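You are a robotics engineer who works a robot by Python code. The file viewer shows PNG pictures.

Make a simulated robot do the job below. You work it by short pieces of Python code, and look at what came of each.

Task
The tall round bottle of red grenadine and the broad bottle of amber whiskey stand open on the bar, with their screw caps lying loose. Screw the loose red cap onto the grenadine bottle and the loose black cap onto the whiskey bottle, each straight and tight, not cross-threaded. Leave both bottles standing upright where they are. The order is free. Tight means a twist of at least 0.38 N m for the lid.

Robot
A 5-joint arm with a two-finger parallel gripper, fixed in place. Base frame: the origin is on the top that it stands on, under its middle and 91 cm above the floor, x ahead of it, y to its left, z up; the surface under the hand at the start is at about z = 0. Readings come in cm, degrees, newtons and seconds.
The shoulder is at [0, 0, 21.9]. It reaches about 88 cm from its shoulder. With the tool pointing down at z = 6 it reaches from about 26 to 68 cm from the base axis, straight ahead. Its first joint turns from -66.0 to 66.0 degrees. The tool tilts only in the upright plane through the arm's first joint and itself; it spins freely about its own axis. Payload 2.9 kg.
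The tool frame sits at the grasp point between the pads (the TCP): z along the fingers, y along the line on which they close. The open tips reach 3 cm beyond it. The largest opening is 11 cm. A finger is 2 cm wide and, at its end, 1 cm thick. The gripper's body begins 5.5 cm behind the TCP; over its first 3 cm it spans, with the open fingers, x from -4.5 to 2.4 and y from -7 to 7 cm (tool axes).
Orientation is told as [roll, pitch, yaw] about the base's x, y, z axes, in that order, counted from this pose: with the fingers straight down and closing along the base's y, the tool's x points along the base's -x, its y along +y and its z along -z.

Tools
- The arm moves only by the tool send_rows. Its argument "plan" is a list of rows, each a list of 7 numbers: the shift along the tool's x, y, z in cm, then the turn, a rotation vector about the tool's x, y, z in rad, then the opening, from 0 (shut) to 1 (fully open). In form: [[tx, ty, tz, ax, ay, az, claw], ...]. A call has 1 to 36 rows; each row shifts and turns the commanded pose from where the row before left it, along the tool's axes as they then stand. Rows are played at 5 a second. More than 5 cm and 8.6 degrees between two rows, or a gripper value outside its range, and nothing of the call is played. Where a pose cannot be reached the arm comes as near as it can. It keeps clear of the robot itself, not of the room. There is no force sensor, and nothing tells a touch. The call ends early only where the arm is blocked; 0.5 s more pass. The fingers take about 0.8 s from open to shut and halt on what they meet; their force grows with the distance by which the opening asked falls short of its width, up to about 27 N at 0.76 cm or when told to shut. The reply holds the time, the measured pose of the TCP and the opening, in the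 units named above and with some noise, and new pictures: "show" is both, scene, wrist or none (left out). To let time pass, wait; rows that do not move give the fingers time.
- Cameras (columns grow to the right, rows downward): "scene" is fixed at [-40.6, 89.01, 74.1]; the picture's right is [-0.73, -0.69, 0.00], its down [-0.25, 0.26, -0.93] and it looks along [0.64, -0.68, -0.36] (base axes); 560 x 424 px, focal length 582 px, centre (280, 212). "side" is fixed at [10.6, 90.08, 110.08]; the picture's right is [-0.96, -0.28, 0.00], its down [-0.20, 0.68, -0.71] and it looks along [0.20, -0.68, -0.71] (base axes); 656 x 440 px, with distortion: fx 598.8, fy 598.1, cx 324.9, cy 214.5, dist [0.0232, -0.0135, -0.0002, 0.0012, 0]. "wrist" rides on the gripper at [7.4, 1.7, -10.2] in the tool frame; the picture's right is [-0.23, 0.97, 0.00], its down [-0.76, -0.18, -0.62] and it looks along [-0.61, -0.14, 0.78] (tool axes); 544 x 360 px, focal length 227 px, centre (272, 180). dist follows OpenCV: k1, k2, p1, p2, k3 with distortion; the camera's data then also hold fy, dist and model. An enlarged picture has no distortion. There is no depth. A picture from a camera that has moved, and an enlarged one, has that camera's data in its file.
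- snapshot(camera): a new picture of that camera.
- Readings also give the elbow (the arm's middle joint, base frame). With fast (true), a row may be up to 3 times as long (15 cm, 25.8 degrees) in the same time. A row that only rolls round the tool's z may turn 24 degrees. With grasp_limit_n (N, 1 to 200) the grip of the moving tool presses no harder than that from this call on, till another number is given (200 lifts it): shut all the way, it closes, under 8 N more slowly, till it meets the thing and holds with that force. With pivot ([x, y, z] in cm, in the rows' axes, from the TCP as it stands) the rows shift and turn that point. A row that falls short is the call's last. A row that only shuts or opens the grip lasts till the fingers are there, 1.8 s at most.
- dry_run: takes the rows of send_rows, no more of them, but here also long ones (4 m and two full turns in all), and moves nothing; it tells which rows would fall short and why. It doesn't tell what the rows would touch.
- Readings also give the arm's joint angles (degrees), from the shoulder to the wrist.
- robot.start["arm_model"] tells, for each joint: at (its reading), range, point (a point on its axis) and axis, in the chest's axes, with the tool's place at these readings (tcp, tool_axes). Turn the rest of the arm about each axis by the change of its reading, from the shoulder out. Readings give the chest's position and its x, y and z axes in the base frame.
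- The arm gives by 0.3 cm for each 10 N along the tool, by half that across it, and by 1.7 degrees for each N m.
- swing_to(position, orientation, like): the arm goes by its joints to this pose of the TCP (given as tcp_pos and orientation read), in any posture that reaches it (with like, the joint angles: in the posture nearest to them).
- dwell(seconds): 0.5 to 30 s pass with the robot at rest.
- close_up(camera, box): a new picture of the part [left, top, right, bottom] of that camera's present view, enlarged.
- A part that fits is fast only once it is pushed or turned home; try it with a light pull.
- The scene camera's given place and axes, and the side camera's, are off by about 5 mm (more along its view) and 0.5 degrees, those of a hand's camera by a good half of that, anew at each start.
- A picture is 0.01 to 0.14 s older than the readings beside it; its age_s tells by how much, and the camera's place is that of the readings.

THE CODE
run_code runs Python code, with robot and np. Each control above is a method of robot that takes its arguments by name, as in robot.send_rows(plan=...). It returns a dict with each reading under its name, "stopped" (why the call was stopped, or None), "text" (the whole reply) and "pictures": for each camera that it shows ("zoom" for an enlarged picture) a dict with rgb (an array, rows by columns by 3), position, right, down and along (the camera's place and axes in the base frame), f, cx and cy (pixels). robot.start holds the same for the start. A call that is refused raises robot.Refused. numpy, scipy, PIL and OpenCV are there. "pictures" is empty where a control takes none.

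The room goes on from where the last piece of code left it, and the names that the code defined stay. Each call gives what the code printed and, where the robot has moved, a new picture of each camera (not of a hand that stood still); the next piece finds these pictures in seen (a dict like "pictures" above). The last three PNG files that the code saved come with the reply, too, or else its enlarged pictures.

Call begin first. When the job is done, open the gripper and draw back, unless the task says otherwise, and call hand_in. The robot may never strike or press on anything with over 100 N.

Request:
begin()

```text
The code runs in /workdir/runs/start0.
time: 0.0
tcp_pos: [23.43, 21.45, 51.79]
orientation: [0.0, 0.0, 0.0]
finger_gap: 11.0
joint angles: [-42.7, -2.2, 0.0, 69.2, 0.0, 113.1, 42.7]
elbow: [1.0, 1.14, 56.1]
chest position: [0.03, 0.02, 21.94]
chest axes: [[1.0, -0.0002, 0.0], [0.0002, 1.0, 0.0], [0.0, 0.0, 1.0]]
at 0 s; pictures: scene, wrist, side
```

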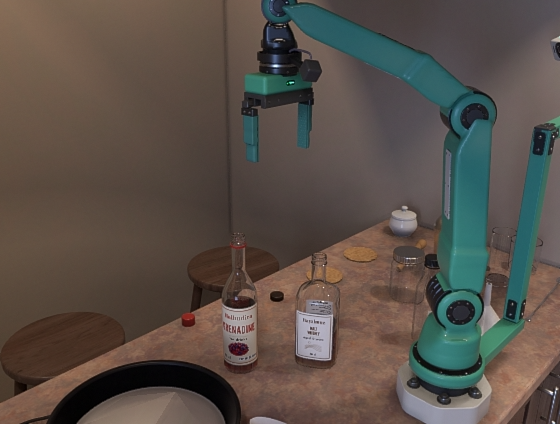

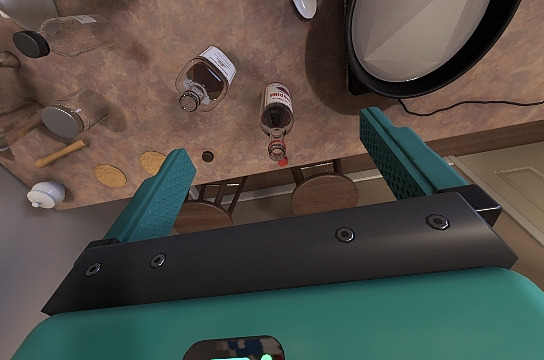

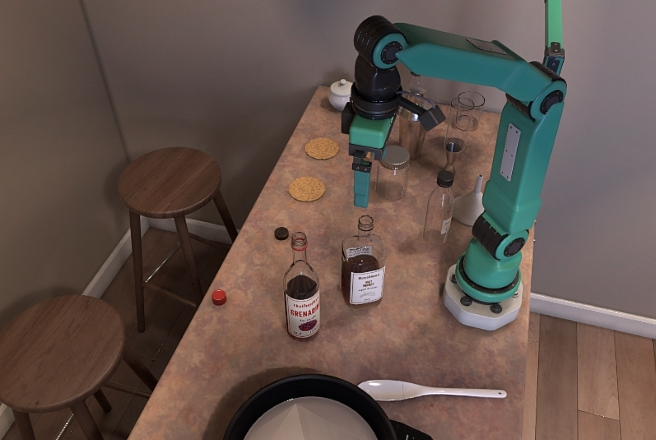

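```python
s=robot.start
for k,v in s.items():
    if k!='pictures': print(k, v)
for k,v in s['pictures'].items():
    print(k,{a:b for a,b in v.items() if a!='rgb'})
r=robot.close_up(camera='scene',box=[170,215,360,385])
r=robot.close_up(camera='side',box=[200,195,410,345])
print(r['text'])
print({a:b for a,b in r['pictures']['zoom'].items() if a!='rgb'}, r['pictures']['zoom']['rgb'].shape)
```

```text
stopped None
text time: 0.0
tcp_pos: [23.43, 21.45, 51.79]
orientation: [0.0, 0.0, 0.0]
finger_gap: 11.0
joint angles: [-42.7, -2.2, 0.0, 69.2, 0.0, 113.1, 42.7]
elbow: [1.0, 1.14, 56.1]
chest position: [0.03, 0.02, 21.94]
chest axes: [[1.0, -0.0002, 0.0], [0.0002, 1.0, 0.0], [0.0, 0.0, 1.0]]
time 0.0
tcp_pos [23.43, 21.45, 51.79]
orientation [0.0, 0.0, 0.0]
finger_gap 11.0
joint angles [-42.7, -2.2, 0.0, 69.2, 0.0, 113.1, 42.7]
elbow [1.0, 1.14, 56.1]
chest position [0.03, 0.02, 21.94]
chest axes [[1.0, -0.0002, 0.0], [0.0002, 1.0, 0.0], [0.0, 0.0, 1.0]]
arm_model {'at': [-42.73, -2.21, 0.0, 69.16, 0.0, 113.05, 42.73], 'range': [[-64.0, 64.0], [-84.0, 118.0], [0.0, 0.0], [2.0, 147.0], [0.0, 0.0], [-107.0, 124.0], [-172.0, 172.0]], 'point': [[0.0, 0.0, -11.9], [0.0, 0.0, 0.0], [-0.29, -0.27, 10.19], [1.17, 1.08, 34.09], [7.69, 7.1, 41.03], [23.32, 21.54, 50.08], [23.32, 21.54, 43.48]], 'axis': [[0.0, 0.0, -1.0], [-0.6785, 0.7346, 0.0], [0.0, 0.0, 0.0], [-0.6785, 0.7346, 0.0], [0.0, 0.0, 0.0], [-0.6785, 0.7346, 0.0], [0.0001, 0.0001, -1.0]], 'slides': [False, False, False, False, False, False, False], 'tcp': [23.32, 21.54, 29.98], 'tool_axes': [[-1.0, 0.0001, -0.0001], [0.0001, 1.0, 0.0001], [0.0001, 0.0001, -1.0]]}
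scene {'position': array([-40.6 ,  89.01,  74.1 ]), 'right': array([-0.7263, -0.6873,  0.    ]), 'down': array([-0.2459,  0.2598, -0.9338]), 'along': array([ 0.6418, -0.6783, -0.3577]), 'f': 582.5, 'cx': 280.0, 'cy': 212.0, 'age_s': 0.045}
wrist {'position': array([15.96, 23.33, 62.12]), 'right': array([2.277e-01, 9.737e-01, 1.000e-04]), 'down': array([ 0.7606, -0.178 ,  0.6243]), 'along': array([ 0.608 , -0.1422, -0.7811]), 'f': 226.9, 'cx': 272.0, 'cy': 180.0, 'age_s': 0.026}
side {'position': array([ 10.6 ,  90.08, 110.08]), 'right': array([-0.96  , -0.2799,  0.    ]), 'down': array([-0.1977,  0.6782, -0.7078]), 'along': array([ 0.1981, -0.6795, -0.7064]), 'f': 598.8, 'cx': 324.9, 'cy': 214.5, 'fy': 598.1, 'dist': array([ 0.0232, -0.0135, -0.0002,  0.0012,  0.    ]), 'model': 'radial', 'age_s': 0.03}
2.96 times; it has an f, cx and cy of its own
{'position': array([ 10.6 ,  90.08, 110.08]), 'right': array([-0.96  , -0.2799,  0.    ]), 'down': array([-0.1977,  0.6782, -0.7078]), 'along': array([ 0.1981, -0.6795, -0.7064]), 'f': 1771.0, 'cx': 386.8, 'cy': 57.7, 'age_s': 0.03} (444, 656, 3)
at 0 s; pictures: 002_zoom.png, 003_zoom.png
```

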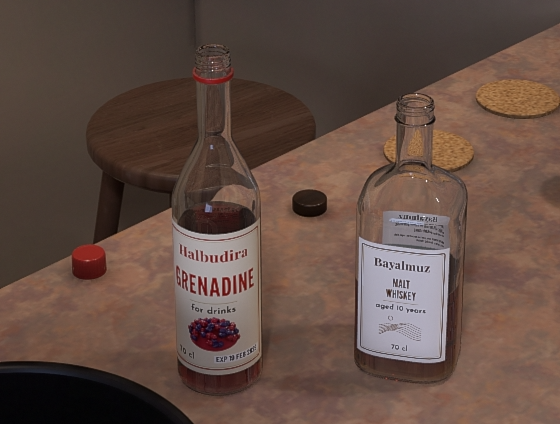

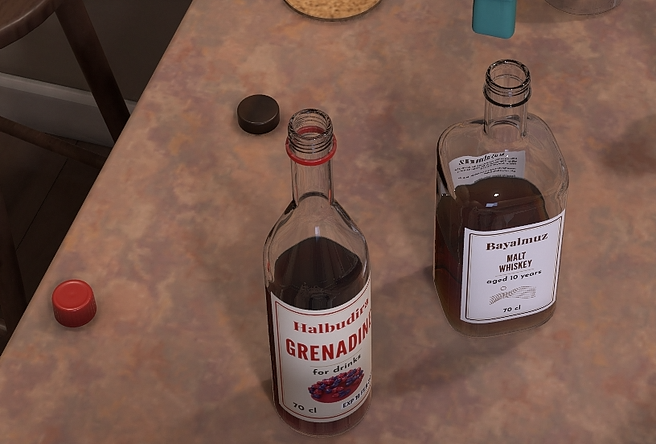

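```python
import cv2
from PIL import Image, ImageDraw
from scipy.spatial.transform import Rotation as Rot
def ray(c,u,v):
    x=(u-c['cx'])/c['f']; y=(v-c['cy'])/c.get('fy',c['f'])
    if c.get('dist') is not None:
        p=cv2.undistortPoints(np.array([[[x,y]]],float),np.eye(3),np.array(c['dist'],float))[0,0]; x,y=p
    d=c['along']+x*c['right']+y*c['down']
    return np.array(c['position'],float), d/np.linalg.norm(d)
def proj(c,P):
    P=np.atleast_2d(np.array(P,float))-c['position']
    z=P@c['along']; x=P@c['right']/z; y=P@c['down']/z
    if c.get('dist') is not None:
        k1,k2,p1,p2,k3=c['dist']; r2=x*x+y*y; g=1+k1*r2+k2*r2**2+k3*r2**3
        x,y=x*g+2*p1*x*y+p2*(r2+2*x*x), y*g+p1*(r2+2*y*y)+2*p2*x*y
    return np.c_[c['cx']+c['f']*x, c['cy']+c.get('fy',c['f'])*y]
def tri(rays):
    A=np.zeros((3,3));b=np.zeros(3)
    for o,d in rays:
        M=np.eye(3)-np.outer(d,d);A+=M;b+=M@o
    P=np.linalg.solve(A,b)
    return P,[round(float(np.linalg.norm(np.cross(P-o,d))),3) for o,d in rays]
def onz(c,u,v,z):
    o,d=ray(c,u,v); return o+d*(z-o[2])/d[2]
np.set_printoptions(precision=3,suppress=True)
S0=robot.start['pictures']
pts={'gren':[(238,234),(298.5,236),(277,151)],'whis':[(319,256),(366,220),(188,101)],'red':[(188,316),(219,294),(282,162)],'black':[(277,294),(282,231),(208,156)]}
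for k,v in pts.items():
    print(k,tri([ray(S0[c],*p) for c,p in zip(['scene','side','wrist'],v)]), tri([ray(S0[c],*p) for c,p in zip(['scene','side'],v)]))
def zoomat(cam,P,half,c=None):
    c=c or S0[cam]
    u,v=proj(c,P)[0]
    H,W=c['rgb'].shape[:2]
    hw=half; hh=half*H/W
    l=min(max(u-hw,0),W-2*hw); t=min(max(v-hh,0),H-2*hh)
    return robot.close_up(camera=cam,box=[int(round(l)),int(round(t)),int(round(l+2*hw)),int(round(t+2*hh))])['pictures']['zoom']
Z={}
Z['sc_g']=robot.close_up(camera='scene',box=[200,215,293,285])['pictures']['zoom']
Z['sc_w']=robot.close_up(camera='scene',box=[260,240,353,310])['pictures']['zoom']
Z['si']=robot.close_up(camera='side',box=[270,200,380,274])['pictures']['zoom']
```

```text
gren (array([35.84 , 19.727, 29.951]), [0.261, 0.295, 0.527]) (array([36.097, 19.753, 30.077]), [0.049, 0.049])
whis (array([26.138,  6.756, 24.239]), [0.258, 0.164, 0.384]) (array([26.328,  6.822, 24.247]), [0.09, 0.09])
red (array([56.545, 17.346,  2.274]), [0.32, 0.06, 0.376]) (array([56.423, 17.706,  2.71 ]), [0.045, 0.045])
black (array([49.2  , -4.973,  2.109]), [0.123, 0.297, 0.368]) (array([49.563, -5.273,  1.93 ]), [0.085, 0.085])
at 0 s; pictures: 004_zoom.png, 005_zoom.png, 006_zoom.png
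```

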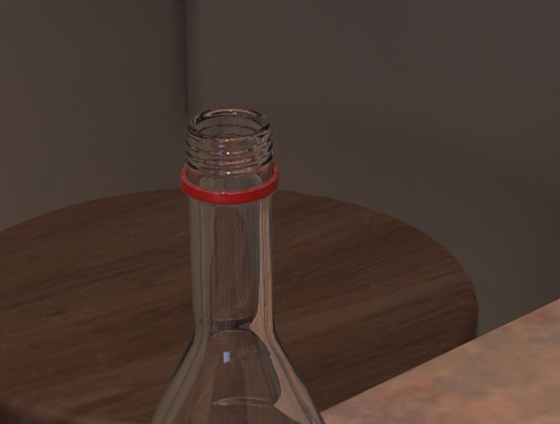

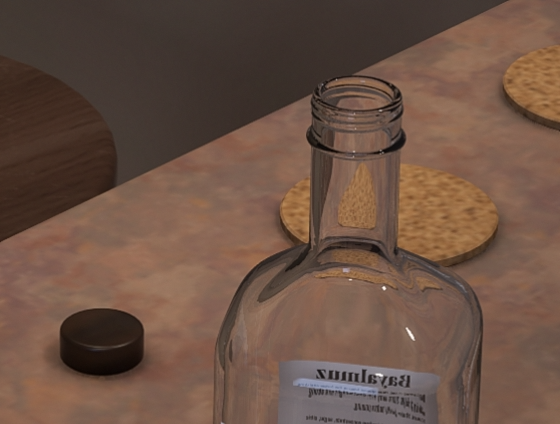

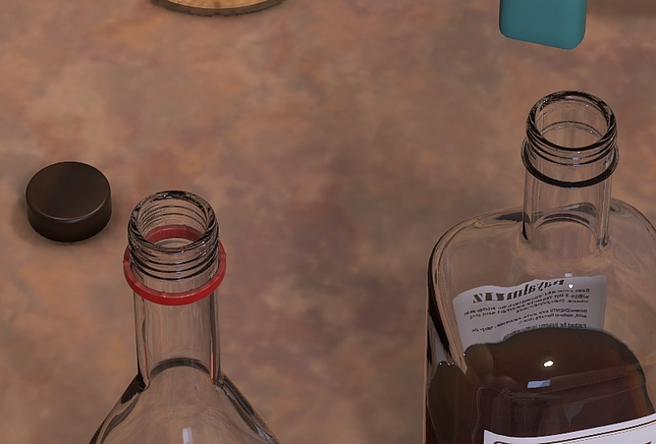

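```python
R0=np.diag([-1.,1.,-1.])
def Rof(yaw,pitch=0,roll=0): return Rot.from_euler('xyz',[roll,pitch,yaw],degrees=True).as_matrix()@R0
def readn(n=6):
    out=[]
    for i in range(n):
        r=robot.dwell(seconds=0.5); out.append(list(r['tcp_pos'])+list(r['orientation'])+[r['finger_gap']]+list(r['joint angles']))
    return np.array(out)
a=readn(8); print(a)
cmd={'P':np.array([23.4,21.5,51.85]),'yaw':0.0,'claw':1.0}
cmd['P']=a[:,:3].mean(0); print(cmd)
def mkrows(wps):
    P=cmd['P'].copy(); yaw=cmd['yaw']; rows=[]
    for (Q,y,c) in wps:
        R=Rof(yaw); t=R.T@(np.array(Q)-P)
        rows.append([float(t[0]),float(t[1]),float(t[2]),0.,0.,float(-np.radians(y-yaw)),float(c)])
        P=np.array(Q,float); yaw=y
    return rows
LOG=[]
def play(wps,show=None,**kw):
    r=None
    for i in range(0,len(wps),36):
        ch=wps[i:i+36]; rows=mkrows(ch)
        k=dict(kw)
        if show and i+36>=len(wps): k['show']=show
        r=robot.send_rows(plan=rows,**k)
        cmd['P']=np.array(ch[-1][0],float); cmd['yaw']=ch[-1][1]; cmd['claw']=ch[-1][2]
        LOG.append((cmd['P'].copy(),cmd['yaw'],r['tcp_pos'],r['orientation'],r['finger_gap']))
        if r['stopped']:
            print('STOPPED',r['text']); raise RuntimeError('stopped')
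    return r
def go(P=None,yaw=None,claw=None,step=3.0,astep=8.0,show=None,pad=0,**kw):
    P0=cmd['P'].copy(); y0=cmd['yaw']
    P=P0 if P is None else np.array(P,float); yaw=y0 if yaw is None else yaw; claw=cmd['claw'] if claw is None else claw
    n=max(1,int(np.ceil(max(np.linalg.norm(P-P0)/step,abs(yaw-y0)/astep))))
    w=[(P0+(P-P0)*i/n,y0+(yaw-y0)*i/n,claw) for i in range(1,n+1)]
    w+= [w[-1]]*pad
    return play(w,show=show,**kw)
def st(r): print('t',r['time'],'tcp',r['tcp_pos'],'ori',r['orientation'],'gap',r['finger_gap'],'j',r['joint angles'],'| cmd',cmd['P'],round(cmd['yaw'],2))
r=go([36.0,19.75,42],0); st(r)
r=go([36.0,19.75,36],0,step=2); st(r)
print(r['text'])
```

```text
[[ 23.43  21.46  51.79   0.     0.     0.    11.   -42.7   -2.2    0.
   69.2    0.   113.    42.7 ]
 [ 23.43  21.46  51.79   0.     0.     0.    11.   -42.7   -2.2    0.
   69.2    0.   113.1   42.7 ]
 [ 23.43  21.46  51.79   0.     0.     0.    11.   -42.7   -2.2    0.
   69.2    0.   113.    42.7 ]
 [ 23.43  21.46  51.79   0.     0.     0.    11.   -42.7   -2.2    0.
   69.2    0.   113.    42.7 ]
 [ 23.43  21.46  51.79   0.     0.     0.    11.   -42.7   -2.2    0.
   69.2    0.   113.    42.7 ]
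 [ 23.43  21.46  51.79   0.     0.     0.    11.   -42.7   -2.2    0.
   69.2    0.   113.1   42.7 ]
 [ 23.43  21.46  51.79   0.     0.     0.    11.   -42.7   -2.2    0.
   69.2    0.   113.1   42.7 ]
 [ 23.43  21.46  51.79   0.     0.     0.    11.   -42.7   -2.2    0.
   69.2    0.   113.    42.7 ]]
{'P': array([23.43, 21.46, 51.79]), 'yaw': 0.0, 'claw': 1.0}
t 5.8 tcp [35.75, 19.92, 42.18] ori [0.0, 0.0, 0.0] gap 11.0 j [-29.0, 7.9, 0.0, 75.0, 0.0, 97.1, 29.1] | cmd [36.   19.75 42.  ] 0.0
t 7.0 tcp [35.87, 19.85, 36.0] ori [0.0, 0.0, 0.0] gap 11.0 j [-28.9, 6.8, 0.0, 86.7, 0.0, 86.5, 29.0] | cmd [36.   19.75 36.  ] 0.0
time: 7.0
tcp_pos: [35.87, 19.85, 36.0]
orientation: [0.0, 0.0, 0.0]
finger_gap: 11.0
joint angles: [-28.9, 6.8, 0.0, 86.7, 0.0, 86.5, 29.0]
elbow: [6.07, 3.51, 55.44]
joints allow a turn about the tool's z of: [140.0, -200.0]
chest position: [0.03, 0.02, 21.94]
chest axes: [[1.0, 0.0, 0.0], [0.0, 1.0, 0.0], [0.0, 0.0, 1.0]]
at 7 s; pictures: scene, wrist, side
```

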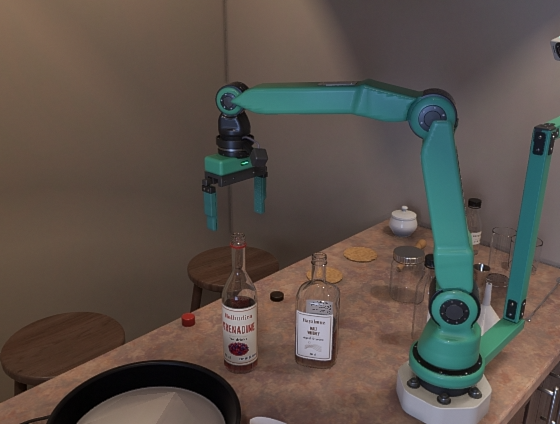

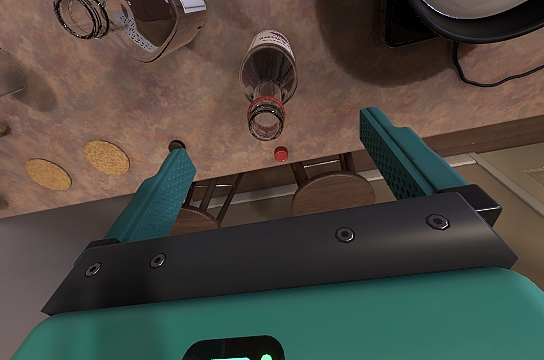

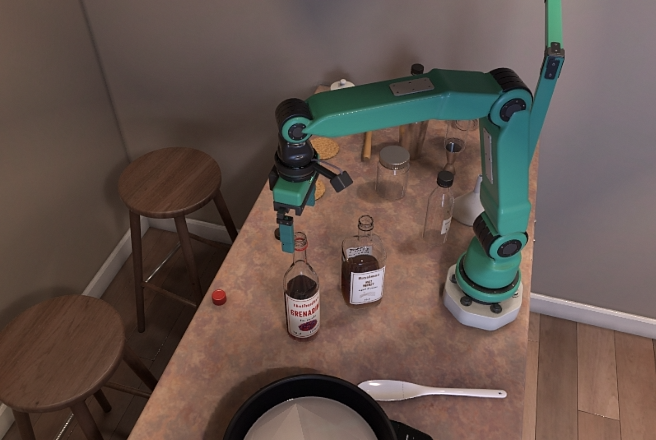

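```python
def wz(P,half=45):
    r=robot.snapshot(camera='wrist'); c=r['pictures']['wrist']
    z=zoomat('wrist',P,half,c)
    return dict(z=z,full=c,cmdP=cmd['P'].copy(),yaw=cmd['yaw'],r={k:v for k,v in r.items() if k!='pictures'})
def montage(ims,name,cols=2):
    h=max(i.shape[0] for i in ims); w=max(i.shape[1] for i in ims); rows=(len(ims)+cols-1)//cols
    M=np.zeros((rows*h,cols*w,3),np.uint8)
    for k,i in enumerate(ims): M[k//cols*h:k//cols*h+i.shape[0],k%cols*w:k%cols*w+i.shape[1]]=i
    Image.fromarray(M).save(name)
G=np.array([36.0,19.75,30.0])
VG=[]
for y in [0,90,180,-90]:
    r=go(yaw=y,astep=22,pad=2); st(r)
    r=robot.dwell(seconds=0.5); st(r)
    VG.append(wz(G))
    print({a:b for a,b in VG[-1]['z'].items() if a!='rgb'})
montage([v['z']['rgb'] for v in VG],'m.png')
print(VG[0]['r'])
```

```text
t 7.7 tcp [35.86, 19.85, 36.0] ori [0.0, 0.0, 0.0] gap 11.0 j [-28.9, 6.8, 0.0, 86.7, 0.0, 86.5, 29.0] | cmd [36.   19.75 36.  ] 0.0
t 8.2 tcp [35.87, 19.85, 36.0] ori [0.0, 0.0, 0.0] gap 11.0 j [-28.9, 6.8, 0.0, 86.7, 0.0, 86.5, 29.0] | cmd [36.   19.75 36.  ] 0.0
{'position': array([28.56, 21.69, 46.37]), 'right': array([ 0.228,  0.974, -0.002]), 'down': array([ 0.763, -0.178,  0.622]), 'along': array([ 0.605, -0.143, -0.783]), 'f': 1371.5, 'cx': 284.1, 'cy': 503.4, 'age_s': 0.035}
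t 9.8 tcp [35.88, 19.87, 36.19] ori [0.0, 0.0, 90.0] gap 11.0 j [-28.9, 6.6, 0.0, 86.7, 0.0, 86.6, -61.0] | cmd [36.   19.75 36.  ] 90.0
t 10.3 tcp [35.88, 19.87, 36.19] ori [0.1, 0.0, 89.9] gap 11.0 j [-28.9, 6.6, 0.0, 86.8, 0.0, 86.6, -60.9] | cmd [36.   19.75 36.  ] 90.0
{'position': array([34.11, 12.49, 46.28]), 'right': array([-0.973,  0.23 , -0.001]), 'down': array([0.179, 0.761, 0.624]), 'along': array([ 0.144,  0.607, -0.781]), 'f': 1361.4, 'cx': 284.0, 'cy': 516.0, 'age_s': 0.041}
t 11.9 tcp [35.88, 19.9, 36.11] ori [0.0, -0.1, 180.0] gap 11.0 j [-28.9, 6.7, 0.0, 86.7, 0.0, 86.6, -151.0] | cmd [36.   19.75 36.  ] 180.0
t 12.4 tcp [35.88, 19.89, 36.1] ori [0.0, -0.1, 179.8] gap 11.0 j [-28.9, 6.7, 0.0, 86.8, 0.0, 86.6, -150.9] | cmd [36.   19.75 36.  ] 180.0
{'position': array([43.32, 18.19, 46.29]), 'right': array([-0.229, -0.974,  0.   ]), 'down': array([-0.76 ,  0.179,  0.625]), 'along': array([-0.608,  0.143, -0.781]), 'f': 1371.5, 'cx': 259.9, 'cy': 521.5, 'age_s': 0.047}
t 15.7 tcp [35.89, 19.89, 36.13] ori [0.0, 0.0, -90.2] gap 11.0 j [-28.9, 6.7, 0.0, 86.7, 0.0, 86.6, 119.1] | cmd [36.   19.75 36.  ] -90.0
t 16.2 tcp [35.89, 19.89, 36.13] ori [0.0, 0.0, -90.1] gap 11.0 j [-28.9, 6.7, 0.0, 86.7, 0.0, 86.6, 118.9] | cmd [36.   19.75 36.  ] -90.0
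{'position': array([37.56, 27.28, 46.36]), 'right': array([ 0.974, -0.228,  0.001]), 'down': array([-0.179, -0.76 ,  0.624]), 'along': array([-0.142, -0.608, -0.781]), 'f': 1371.5, 'cx': 259.9, 'cy': 509.4, 'age_s': 0.041}
{'stopped': None, 'text': 'taken', 'taken': ''}
at 16 s; pictures: scene, wrist, side, m.png
```

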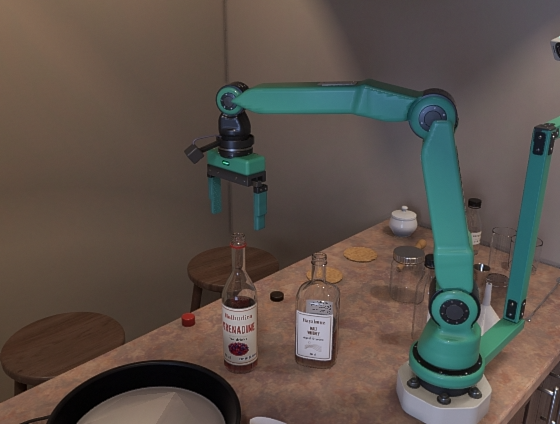

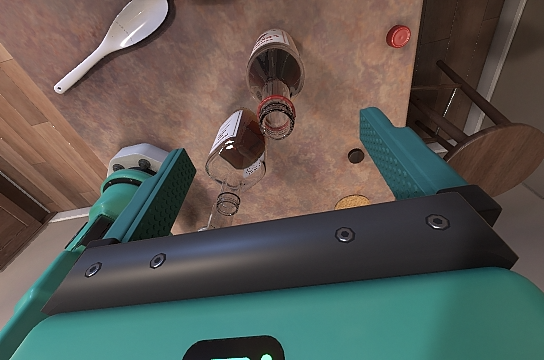

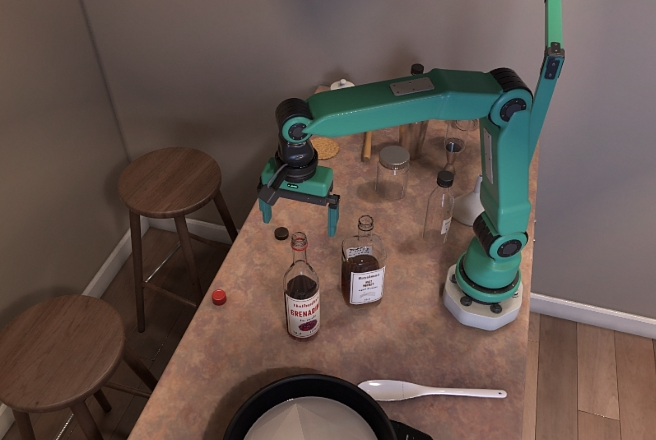

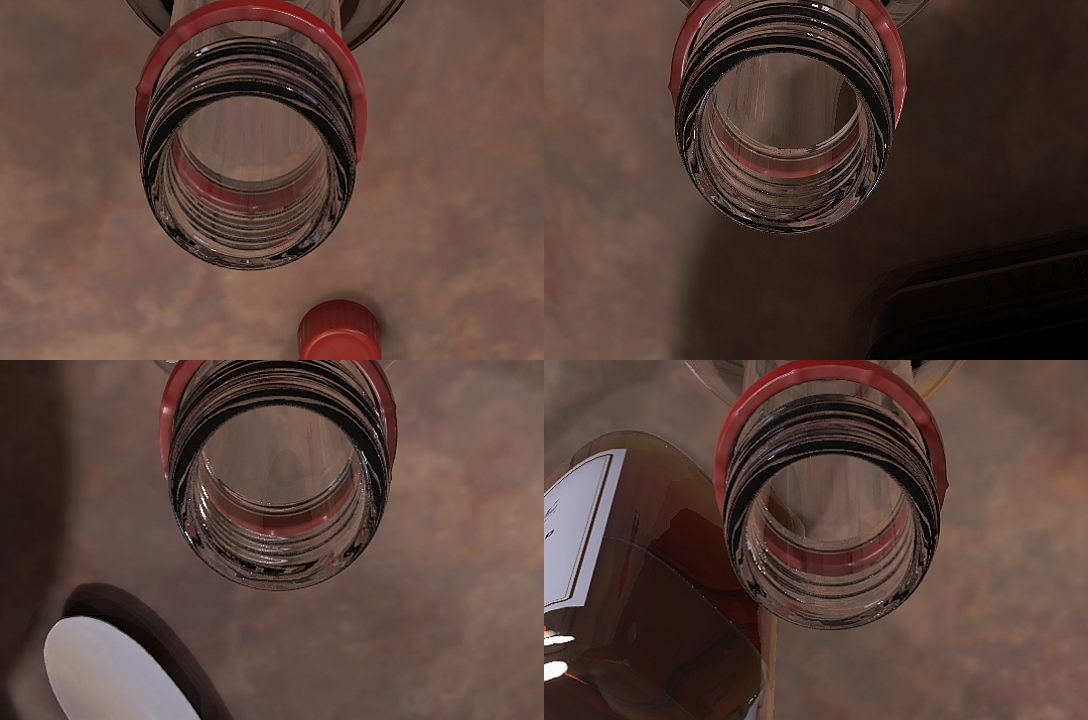

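```python
from scipy.optimize import least_squares
from scipy import ndimage as ndi
# nominal camera in tool frame
c0=S0['wrist']
Ct=np.array([7.4,1.7,-10.2])
Rct=R0.T@np.c_[c0['right'],c0['down'],c0['along']]
U,_,Vt=np.linalg.svd(Rct); Rct=U@Vt
print(Rct, R0.T@(c0['position']-np.array(robot.start['tcp_pos'])))
def wcam(view,par,P=None,key='z'):
    R=Rof(view['yaw']); P=view['cmdP'] if P is None else P
    Rc=R@Rct@Rot.from_rotvec(par[3:6]).as_matrix()
    z=view[key]
    return dict(position=P+R@(Ct+par[:3]),right=Rc[:,0],down=Rc[:,1],along=Rc[:,2],f=z['f'],cx=z['cx'],cy=z['cy'])
obs=[(248,175),(240,136),(279,130),(288,174)]
def res(x):
    o=[]
    for v,p in zip(VG,obs): o+=list((proj(wcam(v,x[3:]),x[:3])[0]-p)/2)
    o+=list(x[3:6]/0.3)+list(x[6:9]/np.radians(0.3))
    return o
f=least_squares(res,np.r_[G,np.zeros(6)]); print(f.x,np.array(res(f.x)))
print(tri([ray(v['z'],*p) for v,p in zip(VG,obs)]))
```

```text
[[-0.228 -0.761 -0.608]
 [ 0.974 -0.178 -0.142]
 [-0.    -0.624  0.781]] [  7.47   1.88 -10.33]
[36.367 19.306 29.142 -0.03   0.12  -0.    -0.     0.001  0.   ] [ 0.936  0.837  0.347 -0.792 -0.3   -0.513 -0.94   0.5   -0.099  0.4
 -0.    -0.089  0.138  0.04 ]
(array([36.249, 19.449, 29.208]), [0.091, 0.106, 0.138, 0.12])
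at 16 s; pictures: none, as the robot has not moved
```

```python
G=np.array([36.37,19.3,29.5])
def view(P,half=45):
    r=robot.dwell(seconds=0.5)
    v=wz(P,half); v['r']={k:x for k,x in r.items() if k!='pictures'}; st(r)
    return v
VG2=[]
go([36.37,19.3,36],0,astep=22)
for P in [[36.37,19.3,33.6],[41.5,19.3,35],[41.5,26,35],[41.5,12,35]]:
    go([cmd['P'][0],cmd['P'][1],max(cmd['P'][2],P[2])]) 
    go(P,0,pad=1); VG2.append(view(G))
montage([v['z']['rgb'] for v in VG2],'m.png')
go([36,12,38],0)
print(robot.dry_run(plan=mkrows([([26.3,6.8,38],0,1),([26.3,6.8,23],0,1),([26.3,6.8,23],170,1),([26.3,6.8,23],10,1),([26.3,6.8,23],-150,1)]))['text'])
```

```text
t 19.3 tcp [36.14, 19.38, 33.77] ori [-0.1, 0.0, 0.0] gap 11.0 j [-28.2, 6.8, 0.0, 90.5, 0.0, 82.6, 28.2] | cmd [36.37 19.3  33.6 ] 0.0
t 21.4 tcp [41.19, 19.5, 35.18] ori [-0.1, 0.0, 0.0] gap 11.0 j [-25.2, 14.9, 0.0, 77.9, 0.0, 87.2, 25.2] | cmd [41.5 19.3 35. ] 0.0
t 23.4 tcp [41.32, 26.1, 34.99] ori [-0.1, 0.0, 0.0] gap 11.0 j [-32.1, 21.0, 0.0, 69.5, 0.0, 89.5, 32.1] | cmd [41.5 26.  35. ] 0.0
t 25.7 tcp [41.28, 12.02, 35.11] ori [-0.1, 0.0, 0.0] gap 11.0 j [-16.2, 10.2, 0.0, 84.0, 0.0, 85.7, 16.2] | cmd [41.5 12.  35. ] 0.0
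every row is in reach
at 27 s; pictures: scene, wrist, side, m.png
```

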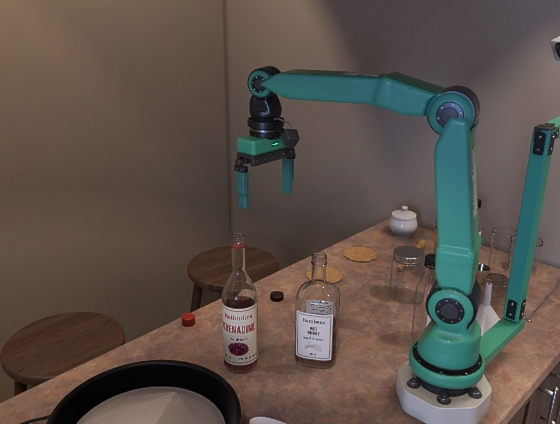

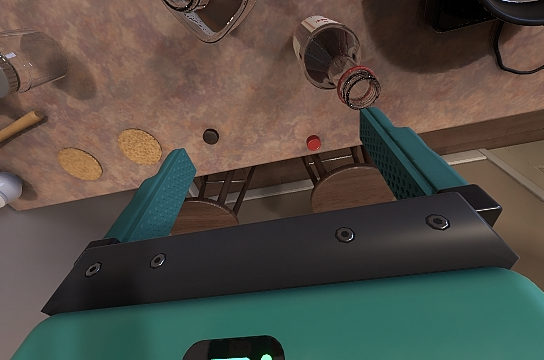

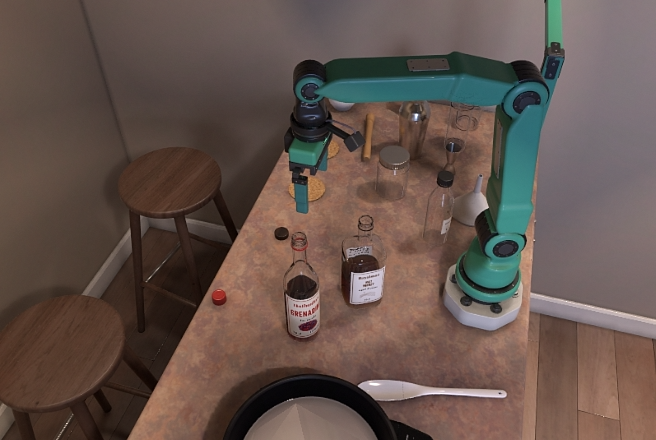

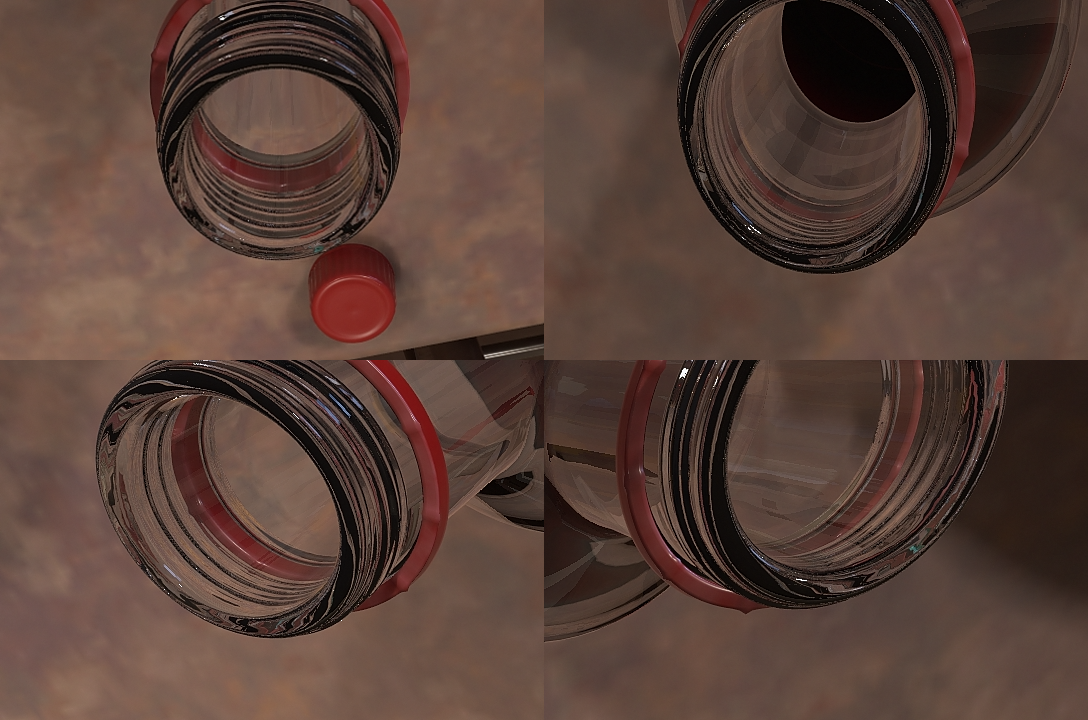

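```python
def circ(C,r,th): return np.c_[C[0]+r*np.cos(th),C[1]+r*np.sin(th),np.full(len(th),C[2])]
def snap(img,cam,C,r,th,sign,win=12,sig=1.0):
    # sign=+1: brightness rises going outward
    g=ndi.gaussian_filter(img,sig)
    p=proj(cam,circ(C,r,th)); q=proj(cam,circ(C,r+0.01,th)); t=proj(cam,circ(C,r,th+0.01))-p
    n=np.c_[t[:,1],-t[:,0]]; n/=np.linalg.norm(n,axis=1)[:,None]; n*=np.sign(((q-p)*n).sum(1))[:,None]
    s=np.arange(-win,win+.01,0.25); out=[]
    for a,b in zip(p,n):
        xy=a+s[:,None]*b
        if xy.min()<2 or xy[:,0].max()>img.shape[1]-3 or xy[:,1].max()>img.shape[0]-3: continue
        pr=ndi.map_coordinates(g,[xy[:,1]-0.5,xy[:,0]-0.5],order=1); d=np.gradient(pr)*sign
        out.append(xy[np.argmax(d)])
    return np.array(out).reshape(-1,2)
def radres(cam,pts,C,r):
    if len(pts)==0: return np.zeros(0)
    D=cam['along'][None]+((pts[:,0]-cam['cx'])/cam['f'])[:,None]*cam['right']+((pts[:,1]-cam['cy'])/cam['f'])[:,None]*cam['down']
    X=cam['position']+D*((C[2]-cam['position'][2])/D[:,2])[:,None]
    return np.hypot(X[:,0]-C[0],X[:,1]-C[1])-r
allv=VG+VG2
obs2=obs+[(280,157),(266,128),(228,145),(298,72)]
def res(x):
    o=[]
    for v,p in zip(allv,obs2): o+=list((proj(wcam(v,x[3:]),x[:3])[0]-p)/3)
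    o+=list(x[3:6]/0.3)+list(x[6:9]/np.radians(0.3))
    return o
f=least_squares(res,np.r_[G,np.zeros(6)]); print(f.x,np.array(res(f.x))*3)
x=f.x
def draw(img,cam,circles,pts=None):
    im=img.copy()
    for C,r,col in circles:
        for p in proj(cam,circ(C,r,np.linspace(0,2*np.pi,72,endpoint=False))):
            cv2.circle(im,(int(round(p[0]-.5)),int(round(p[1]-.5))),1,col,-1)
    if pts is not None:
        for p in pts: cv2.circle(im,(int(p[0]),int(p[1])),1,(255,255,0),-1)
    return im
montage([draw(v['z']['rgb'],wcam(v,x[3:]),[(x[:3],1.35,(0,255,0)),(x[:3],1.1,(0,255,255))]) for v in allv],'m.png',cols=3)
```

```text
[36.351 19.312 29.978 -0.336  0.079  0.    -0.003  0.    -0.003] [-0.369  2.311 -0.746 -2.301 -0.493 -0.832 -2.661  2.521 -6.046 -1.709
  8.112 -7.949  0.429  8.413  0.197  0.534 -3.359  0.79   0.    -1.988
  0.208 -1.708]
at 27 s; pictures: m.png
```

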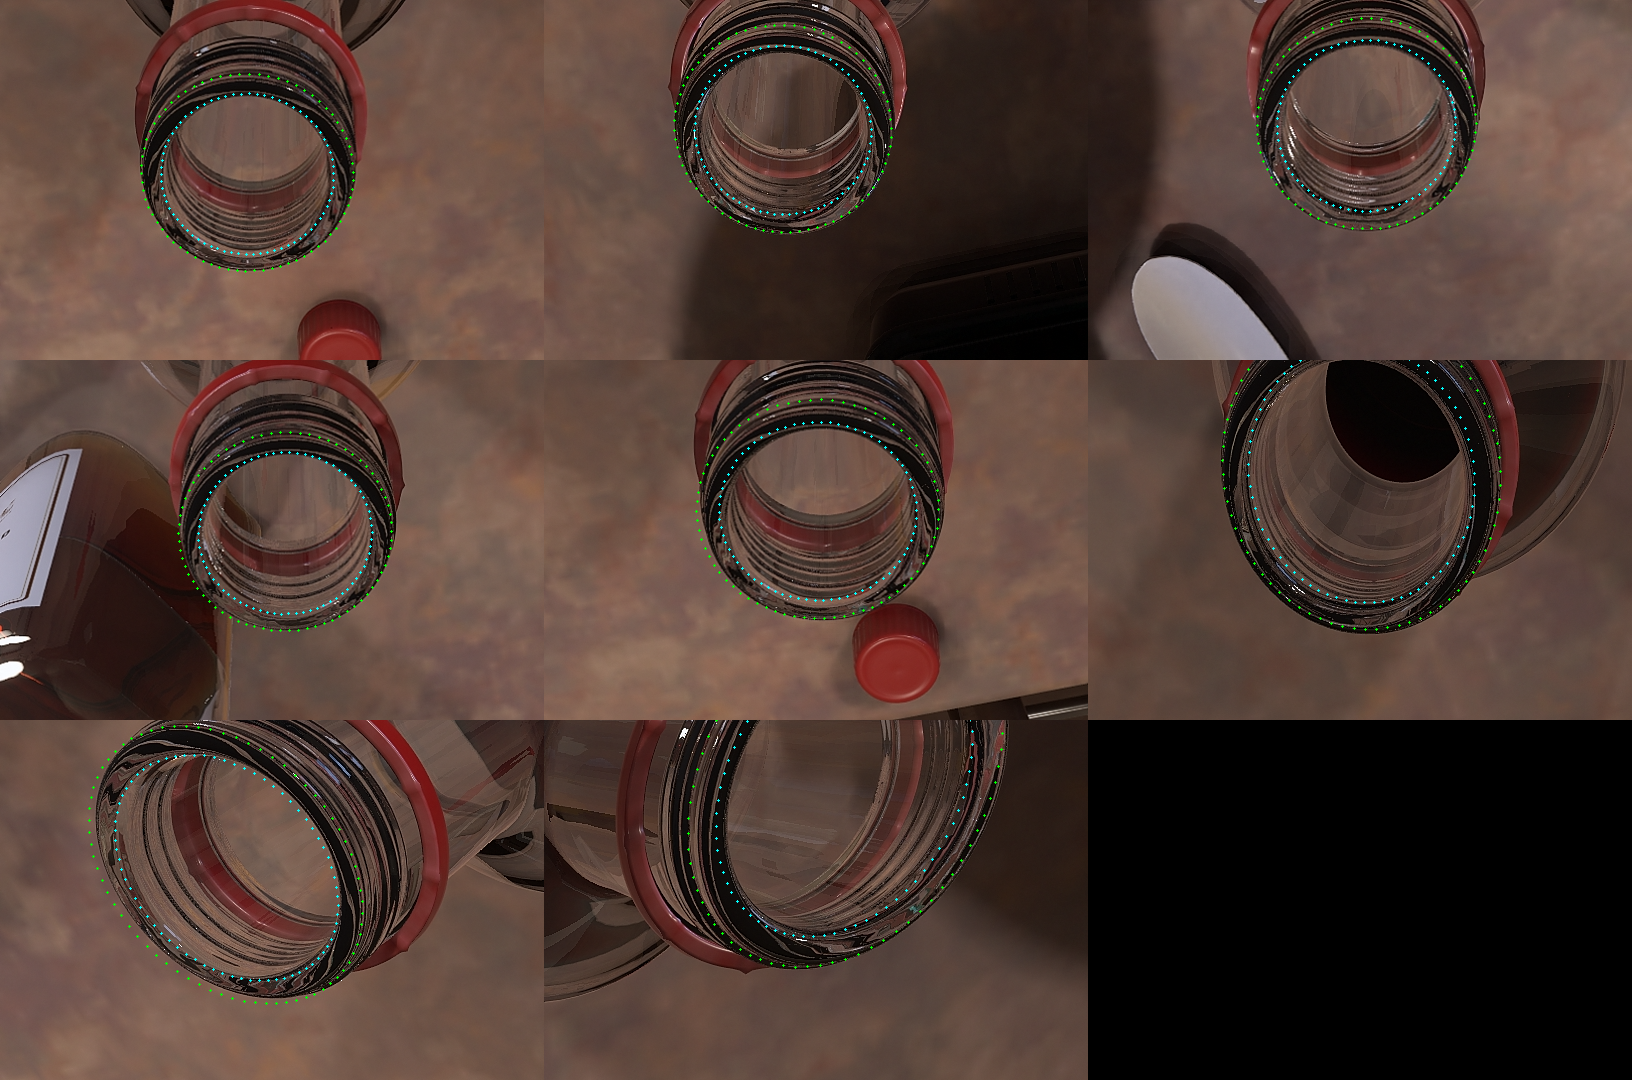

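```python
par=x[3:].copy(); G=x[:3].copy()
W=np.array([26.55,6.4,24.1])
go([26.5,6.4,38],0); go([26.5,6.4,29.0],0,step=2,pad=1)
VW=[]
for y in [0,90,180,-90]:
    go(yaw=y,astep=22,pad=1); VW.append(view(W))
go(yaw=0,astep=22)
for P in [[31,6.4,29],[29,0,29]]:
    go(P,0,pad=1); VW.append(view(W))
montage([draw(v['z']['rgb'],wcam(v,par),[(W,1.5,(0,255,0))]) for v in VW],'m.png',cols=3)
```

```text
t 30.6 tcp [26.31, 6.31, 29.22] ori [-0.1, 0.0, 0.0] gap 11.0 j [-13.5, -16.0, 0.0, 121.1, 0.0, 74.8, 13.5] | cmd [26.5  6.4 29. ] 0.0
t 32.9 tcp [26.39, 6.37, 29.05] ori [0.0, 0.0, 90.0] gap 11.0 j [-13.6, -15.7, 0.0, 121.1, 0.0, 74.6, -76.4] | cmd [26.5  6.4 29. ] 90.0
t 35.2 tcp [26.38, 6.35, 29.03] ori [0.0, -0.1, 180.0] gap 11.0 j [-13.7, -15.7, 0.0, 121.1, 0.0, 74.7, -166.2] | cmd [26.5  6.4 29. ] 180.0
t 38.9 tcp [26.42, 6.38, 29.02] ori [0.0, 0.0, -90.1] gap 11.0 j [-13.8, -15.7, 0.0, 121.1, 0.0, 74.6, 103.8] | cmd [26.5  6.4 29. ] -90.0
t 42.1 tcp [30.84, 6.69, 29.13] ori [0.1, 0.0, -0.1] gap 11.0 j [-12.0, -8.1, 0.0, 114.3, 0.0, 73.8, 12.1] | cmd [31.   6.4 29. ] 0.0
t 43.8 tcp [28.89, 0.14, 29.18] ori [0.1, 0.0, -0.1] gap 11.0 j [-0.3, -12.8, 0.0, 118.6, 0.0, 74.1, 0.4] | cmd [29. -0. 29.] 0.0
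at 44 s; pictures: scene, wrist, side, m.png
```

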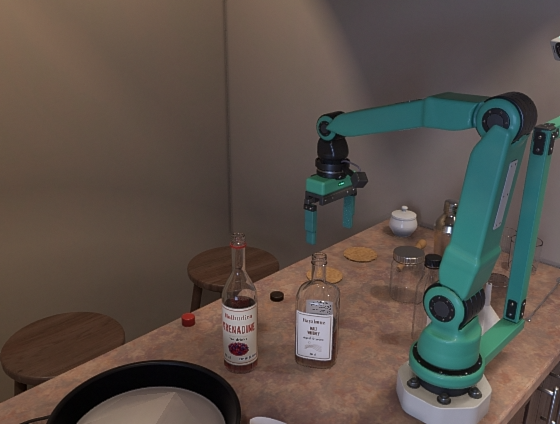

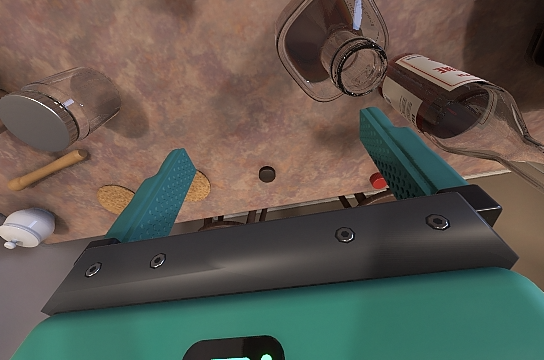

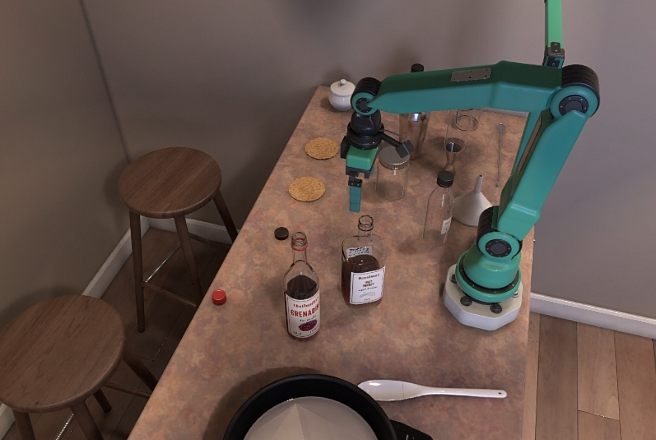

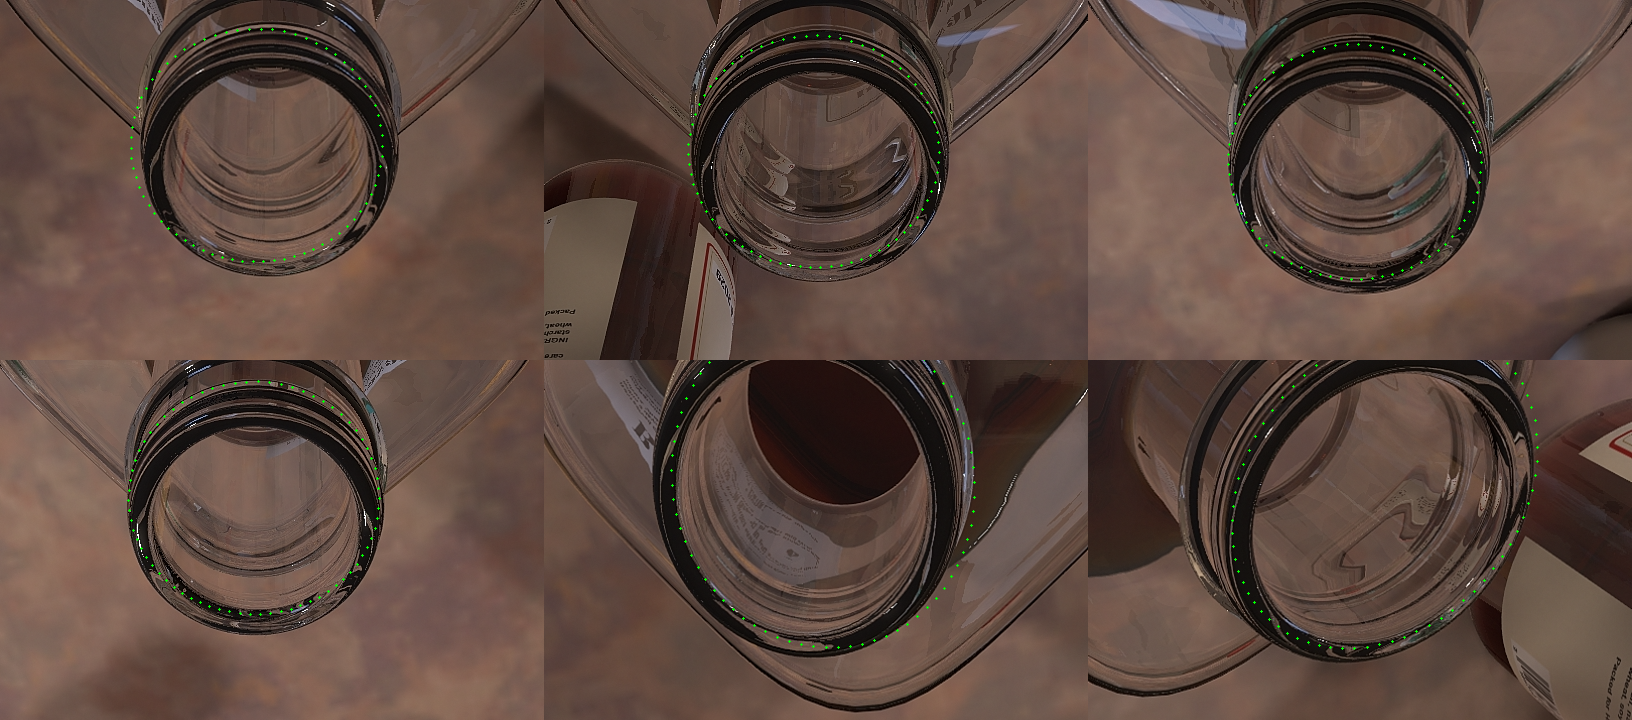

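```python
for v,p,o in zip(VG,[[35.87,19.85,36.0],[35.88,19.87,36.19],[35.88,19.89,36.1],[35.89,19.89,36.13]],[[0,0,0],[0.05,0,89.95],[0,-0.1,179.8],[0,0,-90.1]]):
    v['r']={'tcp_pos':p,'orientation':o}
def wcam(view,par,key='z'):
    o=view['r']['orientation']; R=Rof(o[2],o[1],o[0]); P=np.array(view['r']['tcp_pos'])
    Rc=R@Rct@Rot.from_rotvec(par[3:6]).as_matrix()
    z=view[key]
    return dict(position=P+R@(Ct+par[:3]),right=Rc[:,0],down=Rc[:,1],along=Rc[:,2],f=z['f'],cx=z['cx'],cy=z['cy'])
gray=lambda v: v['z']['rgb'].astype(float).mean(2)
def rimpts(v,par,C,ro,ri,win):
    cam=wcam(v,par); a=np.arctan2(cam['position'][1]-C[1],cam['position'][0]-C[0])
    far=snap(gray(v),cam,C,ro,a+np.pi+np.linspace(-1.2,1.2,40),+1,win)
    near=snap(gray(v),cam,C,ri,a+np.linspace(-1.0,1.0,30),-1,win)
    return far,near
obsW=[(270,165),(277,168),(272,180),(256,164),(262,130),(298,150)]
def res(x):
    o=[]
    for v,p in zip(allv,obs2): o+=list((proj(wcam(v,x[6:]),x[:3])[0]-p)/3)
    for v,p in zip(VW,obsW): o+=list((proj(wcam(v,x[6:]),x[3:6])[0]-p)/3)
    o+=list(x[6:9]/0.3)+list(x[9:12]/np.radians(0.3))
    return o
f=least_squares(res,np.r_[G,W,par]); print(f.x,np.array(res(f.x))*3)
X=np.r_[f.x,1.33,1.03,1.48,1.2]
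for win in [12,8,5]:
    PG=[rimpts(v,X[6:12],X[:3],X[12],X[13],win) for v in allv]; PW=[rimpts(v,X[6:12],X[3:6],X[14],X[15],win) for v in VW]
    def res(x):
        o=[]
        for v,(a,b) in zip(allv,PG): c=wcam(v,x[6:12]); o+=[radres(c,a,x[:3],x[12]),radres(c,b,x[:3],x[13])]
        for v,(a,b) in zip(VW,PW): c=wcam(v,x[6:12]); o+=[radres(c,a,x[3:6],x[14]),radres(c,b,x[3:6],x[15])]
        return np.r_[np.concatenate(o)/0.15,x[6:9]/0.3,x[9:12]/np.radians(0.3)]
    f=least_squares(res,X,loss='soft_l1',f_scale=0.3); X=f.x; print(X,np.median(abs(f.fun))*0.15)
G=X[:3].copy();W=X[3:6].copy();par=X[6:12].copy()
montage([draw(v['z']['rgb'],wcam(v,par),[(W,X[14],(0,255,0)),(W,X[15],(0,255,255))]) for v in VW]+[draw(v['z']['rgb'],wcam(v,par),[(G,X[12],(0,255,0)),(G,X[13],(0,255,255))]) for v in allv[2:]],'m.png',cols=3)
```

```text
[36.191 19.392 30.024 26.421  6.4   24.58  -0.544 -0.134 -0.051  0.01
  0.008 -0.003] [ -0.577   0.708   3.723 -12.344   7.192  -3.253  -3.385   3.568  -0.268
  -5.388   8.2     2.693  -1.113   3.474  10.39    2.577  -0.769  -2.948
  -1.986   5.652  -6.191   3.694  -3.276  -5.653  -8.085  12.763  -5.334
  -8.239  -5.442  -1.343  -0.507   5.461   4.625  -1.748]
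[36.23  19.384 29.93  26.437  6.368 24.583 -0.667 -0.177 -0.013  0.018
  0.008 -0.004  1.3    1.091  1.436  1.236] 0.02961361362521986
[36.232 19.379 29.961 26.439  6.353 24.679 -0.64  -0.153 -0.008  0.016
  0.007 -0.004  1.283  1.103  1.397  1.248] 0.02096627596359435
[36.226 19.378 29.97  26.437  6.35  24.639 -0.638 -0.166  0.     0.017
  0.007 -0.003  1.272  1.117  1.41   1.24 ] 0.01760431142553054
at 44 s; pictures: m.png
```

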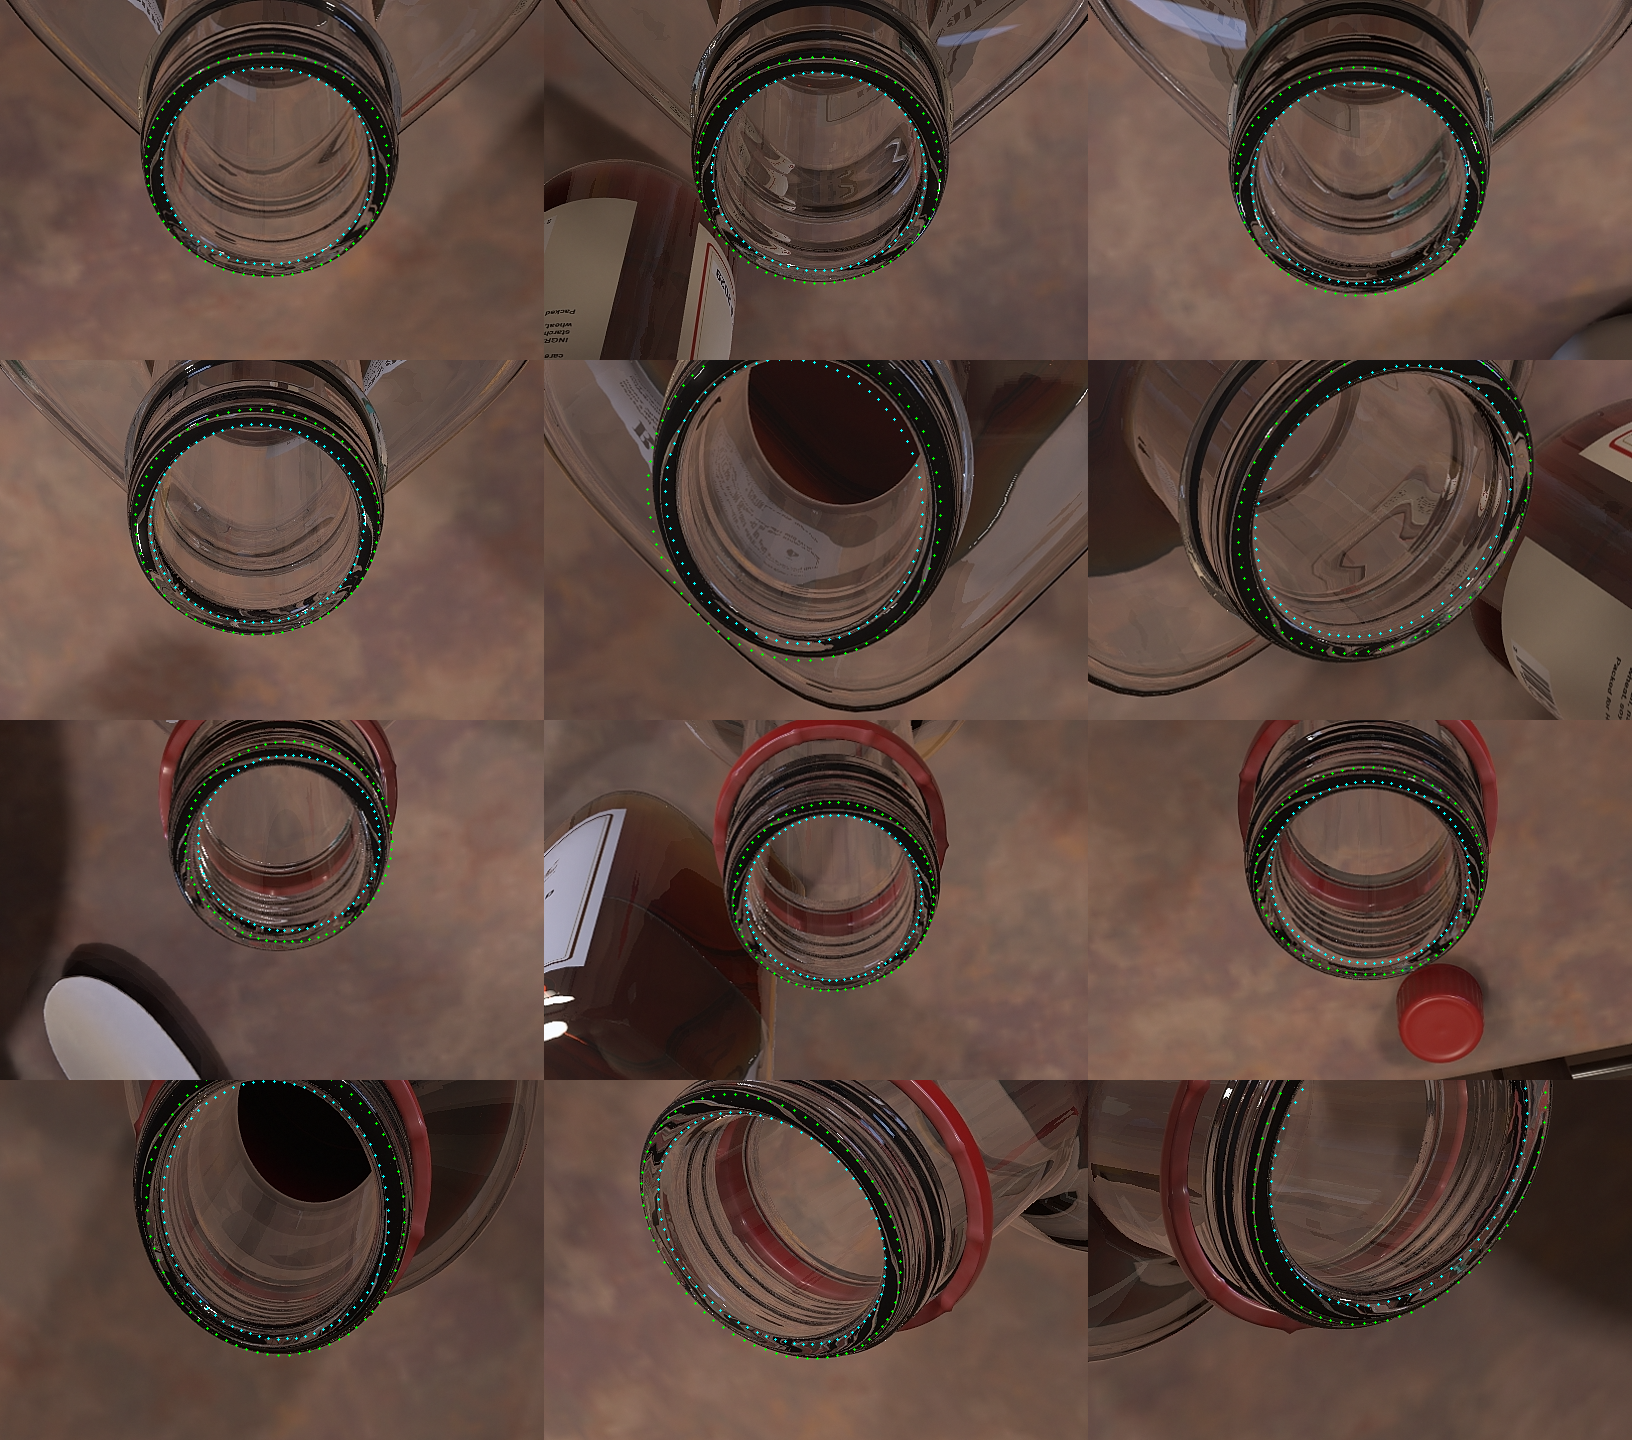

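```python
B=np.array([49.5,-5.4,1.5])
go([36,-5.4,29],0); go([49.5,-5.4,24],0); go([49.5,-5.4,7],0,step=2.5,pad=1)
VB=[]
for y in [0,90,-90]:
    go(yaw=y,astep=22,pad=1); VB.append(view(B,50))
go(yaw=0,astep=22)
montage([draw(v['z']['rgb'],wcam(v,par),[(B,1.6,(0,255,0))]) for v in VB],'m.png',cols=2)
```

```text
t 49.5 tcp [49.24, -5.32, 6.95] ori [0.1, 0.0, -0.1] gap 11.0 j [6.2, 36.0, 0.0, 95.9, 0.0, 48.0, -6.1] | cmd [49.5 -5.4  7. ] 0.0
t 51.7 tcp [49.36, -5.4, 7.04] ori [0.0, 0.1, 90.1] gap 11.0 j [6.2, 36.0, 0.0, 95.8, 0.0, 48.2, -96.3] | cmd [49.5 -5.4  7. ] 90.0
t 54.5 tcp [49.36, -5.4, 7.03] ori [0.0, 0.0, -90.2] gap 11.0 j [6.2, 36.0, 0.0, 95.8, 0.0, 48.2, 83.9] | cmd [49.5 -5.4  7. ] -90.0
at 56 s; pictures: scene, wrist, side, m.png
```

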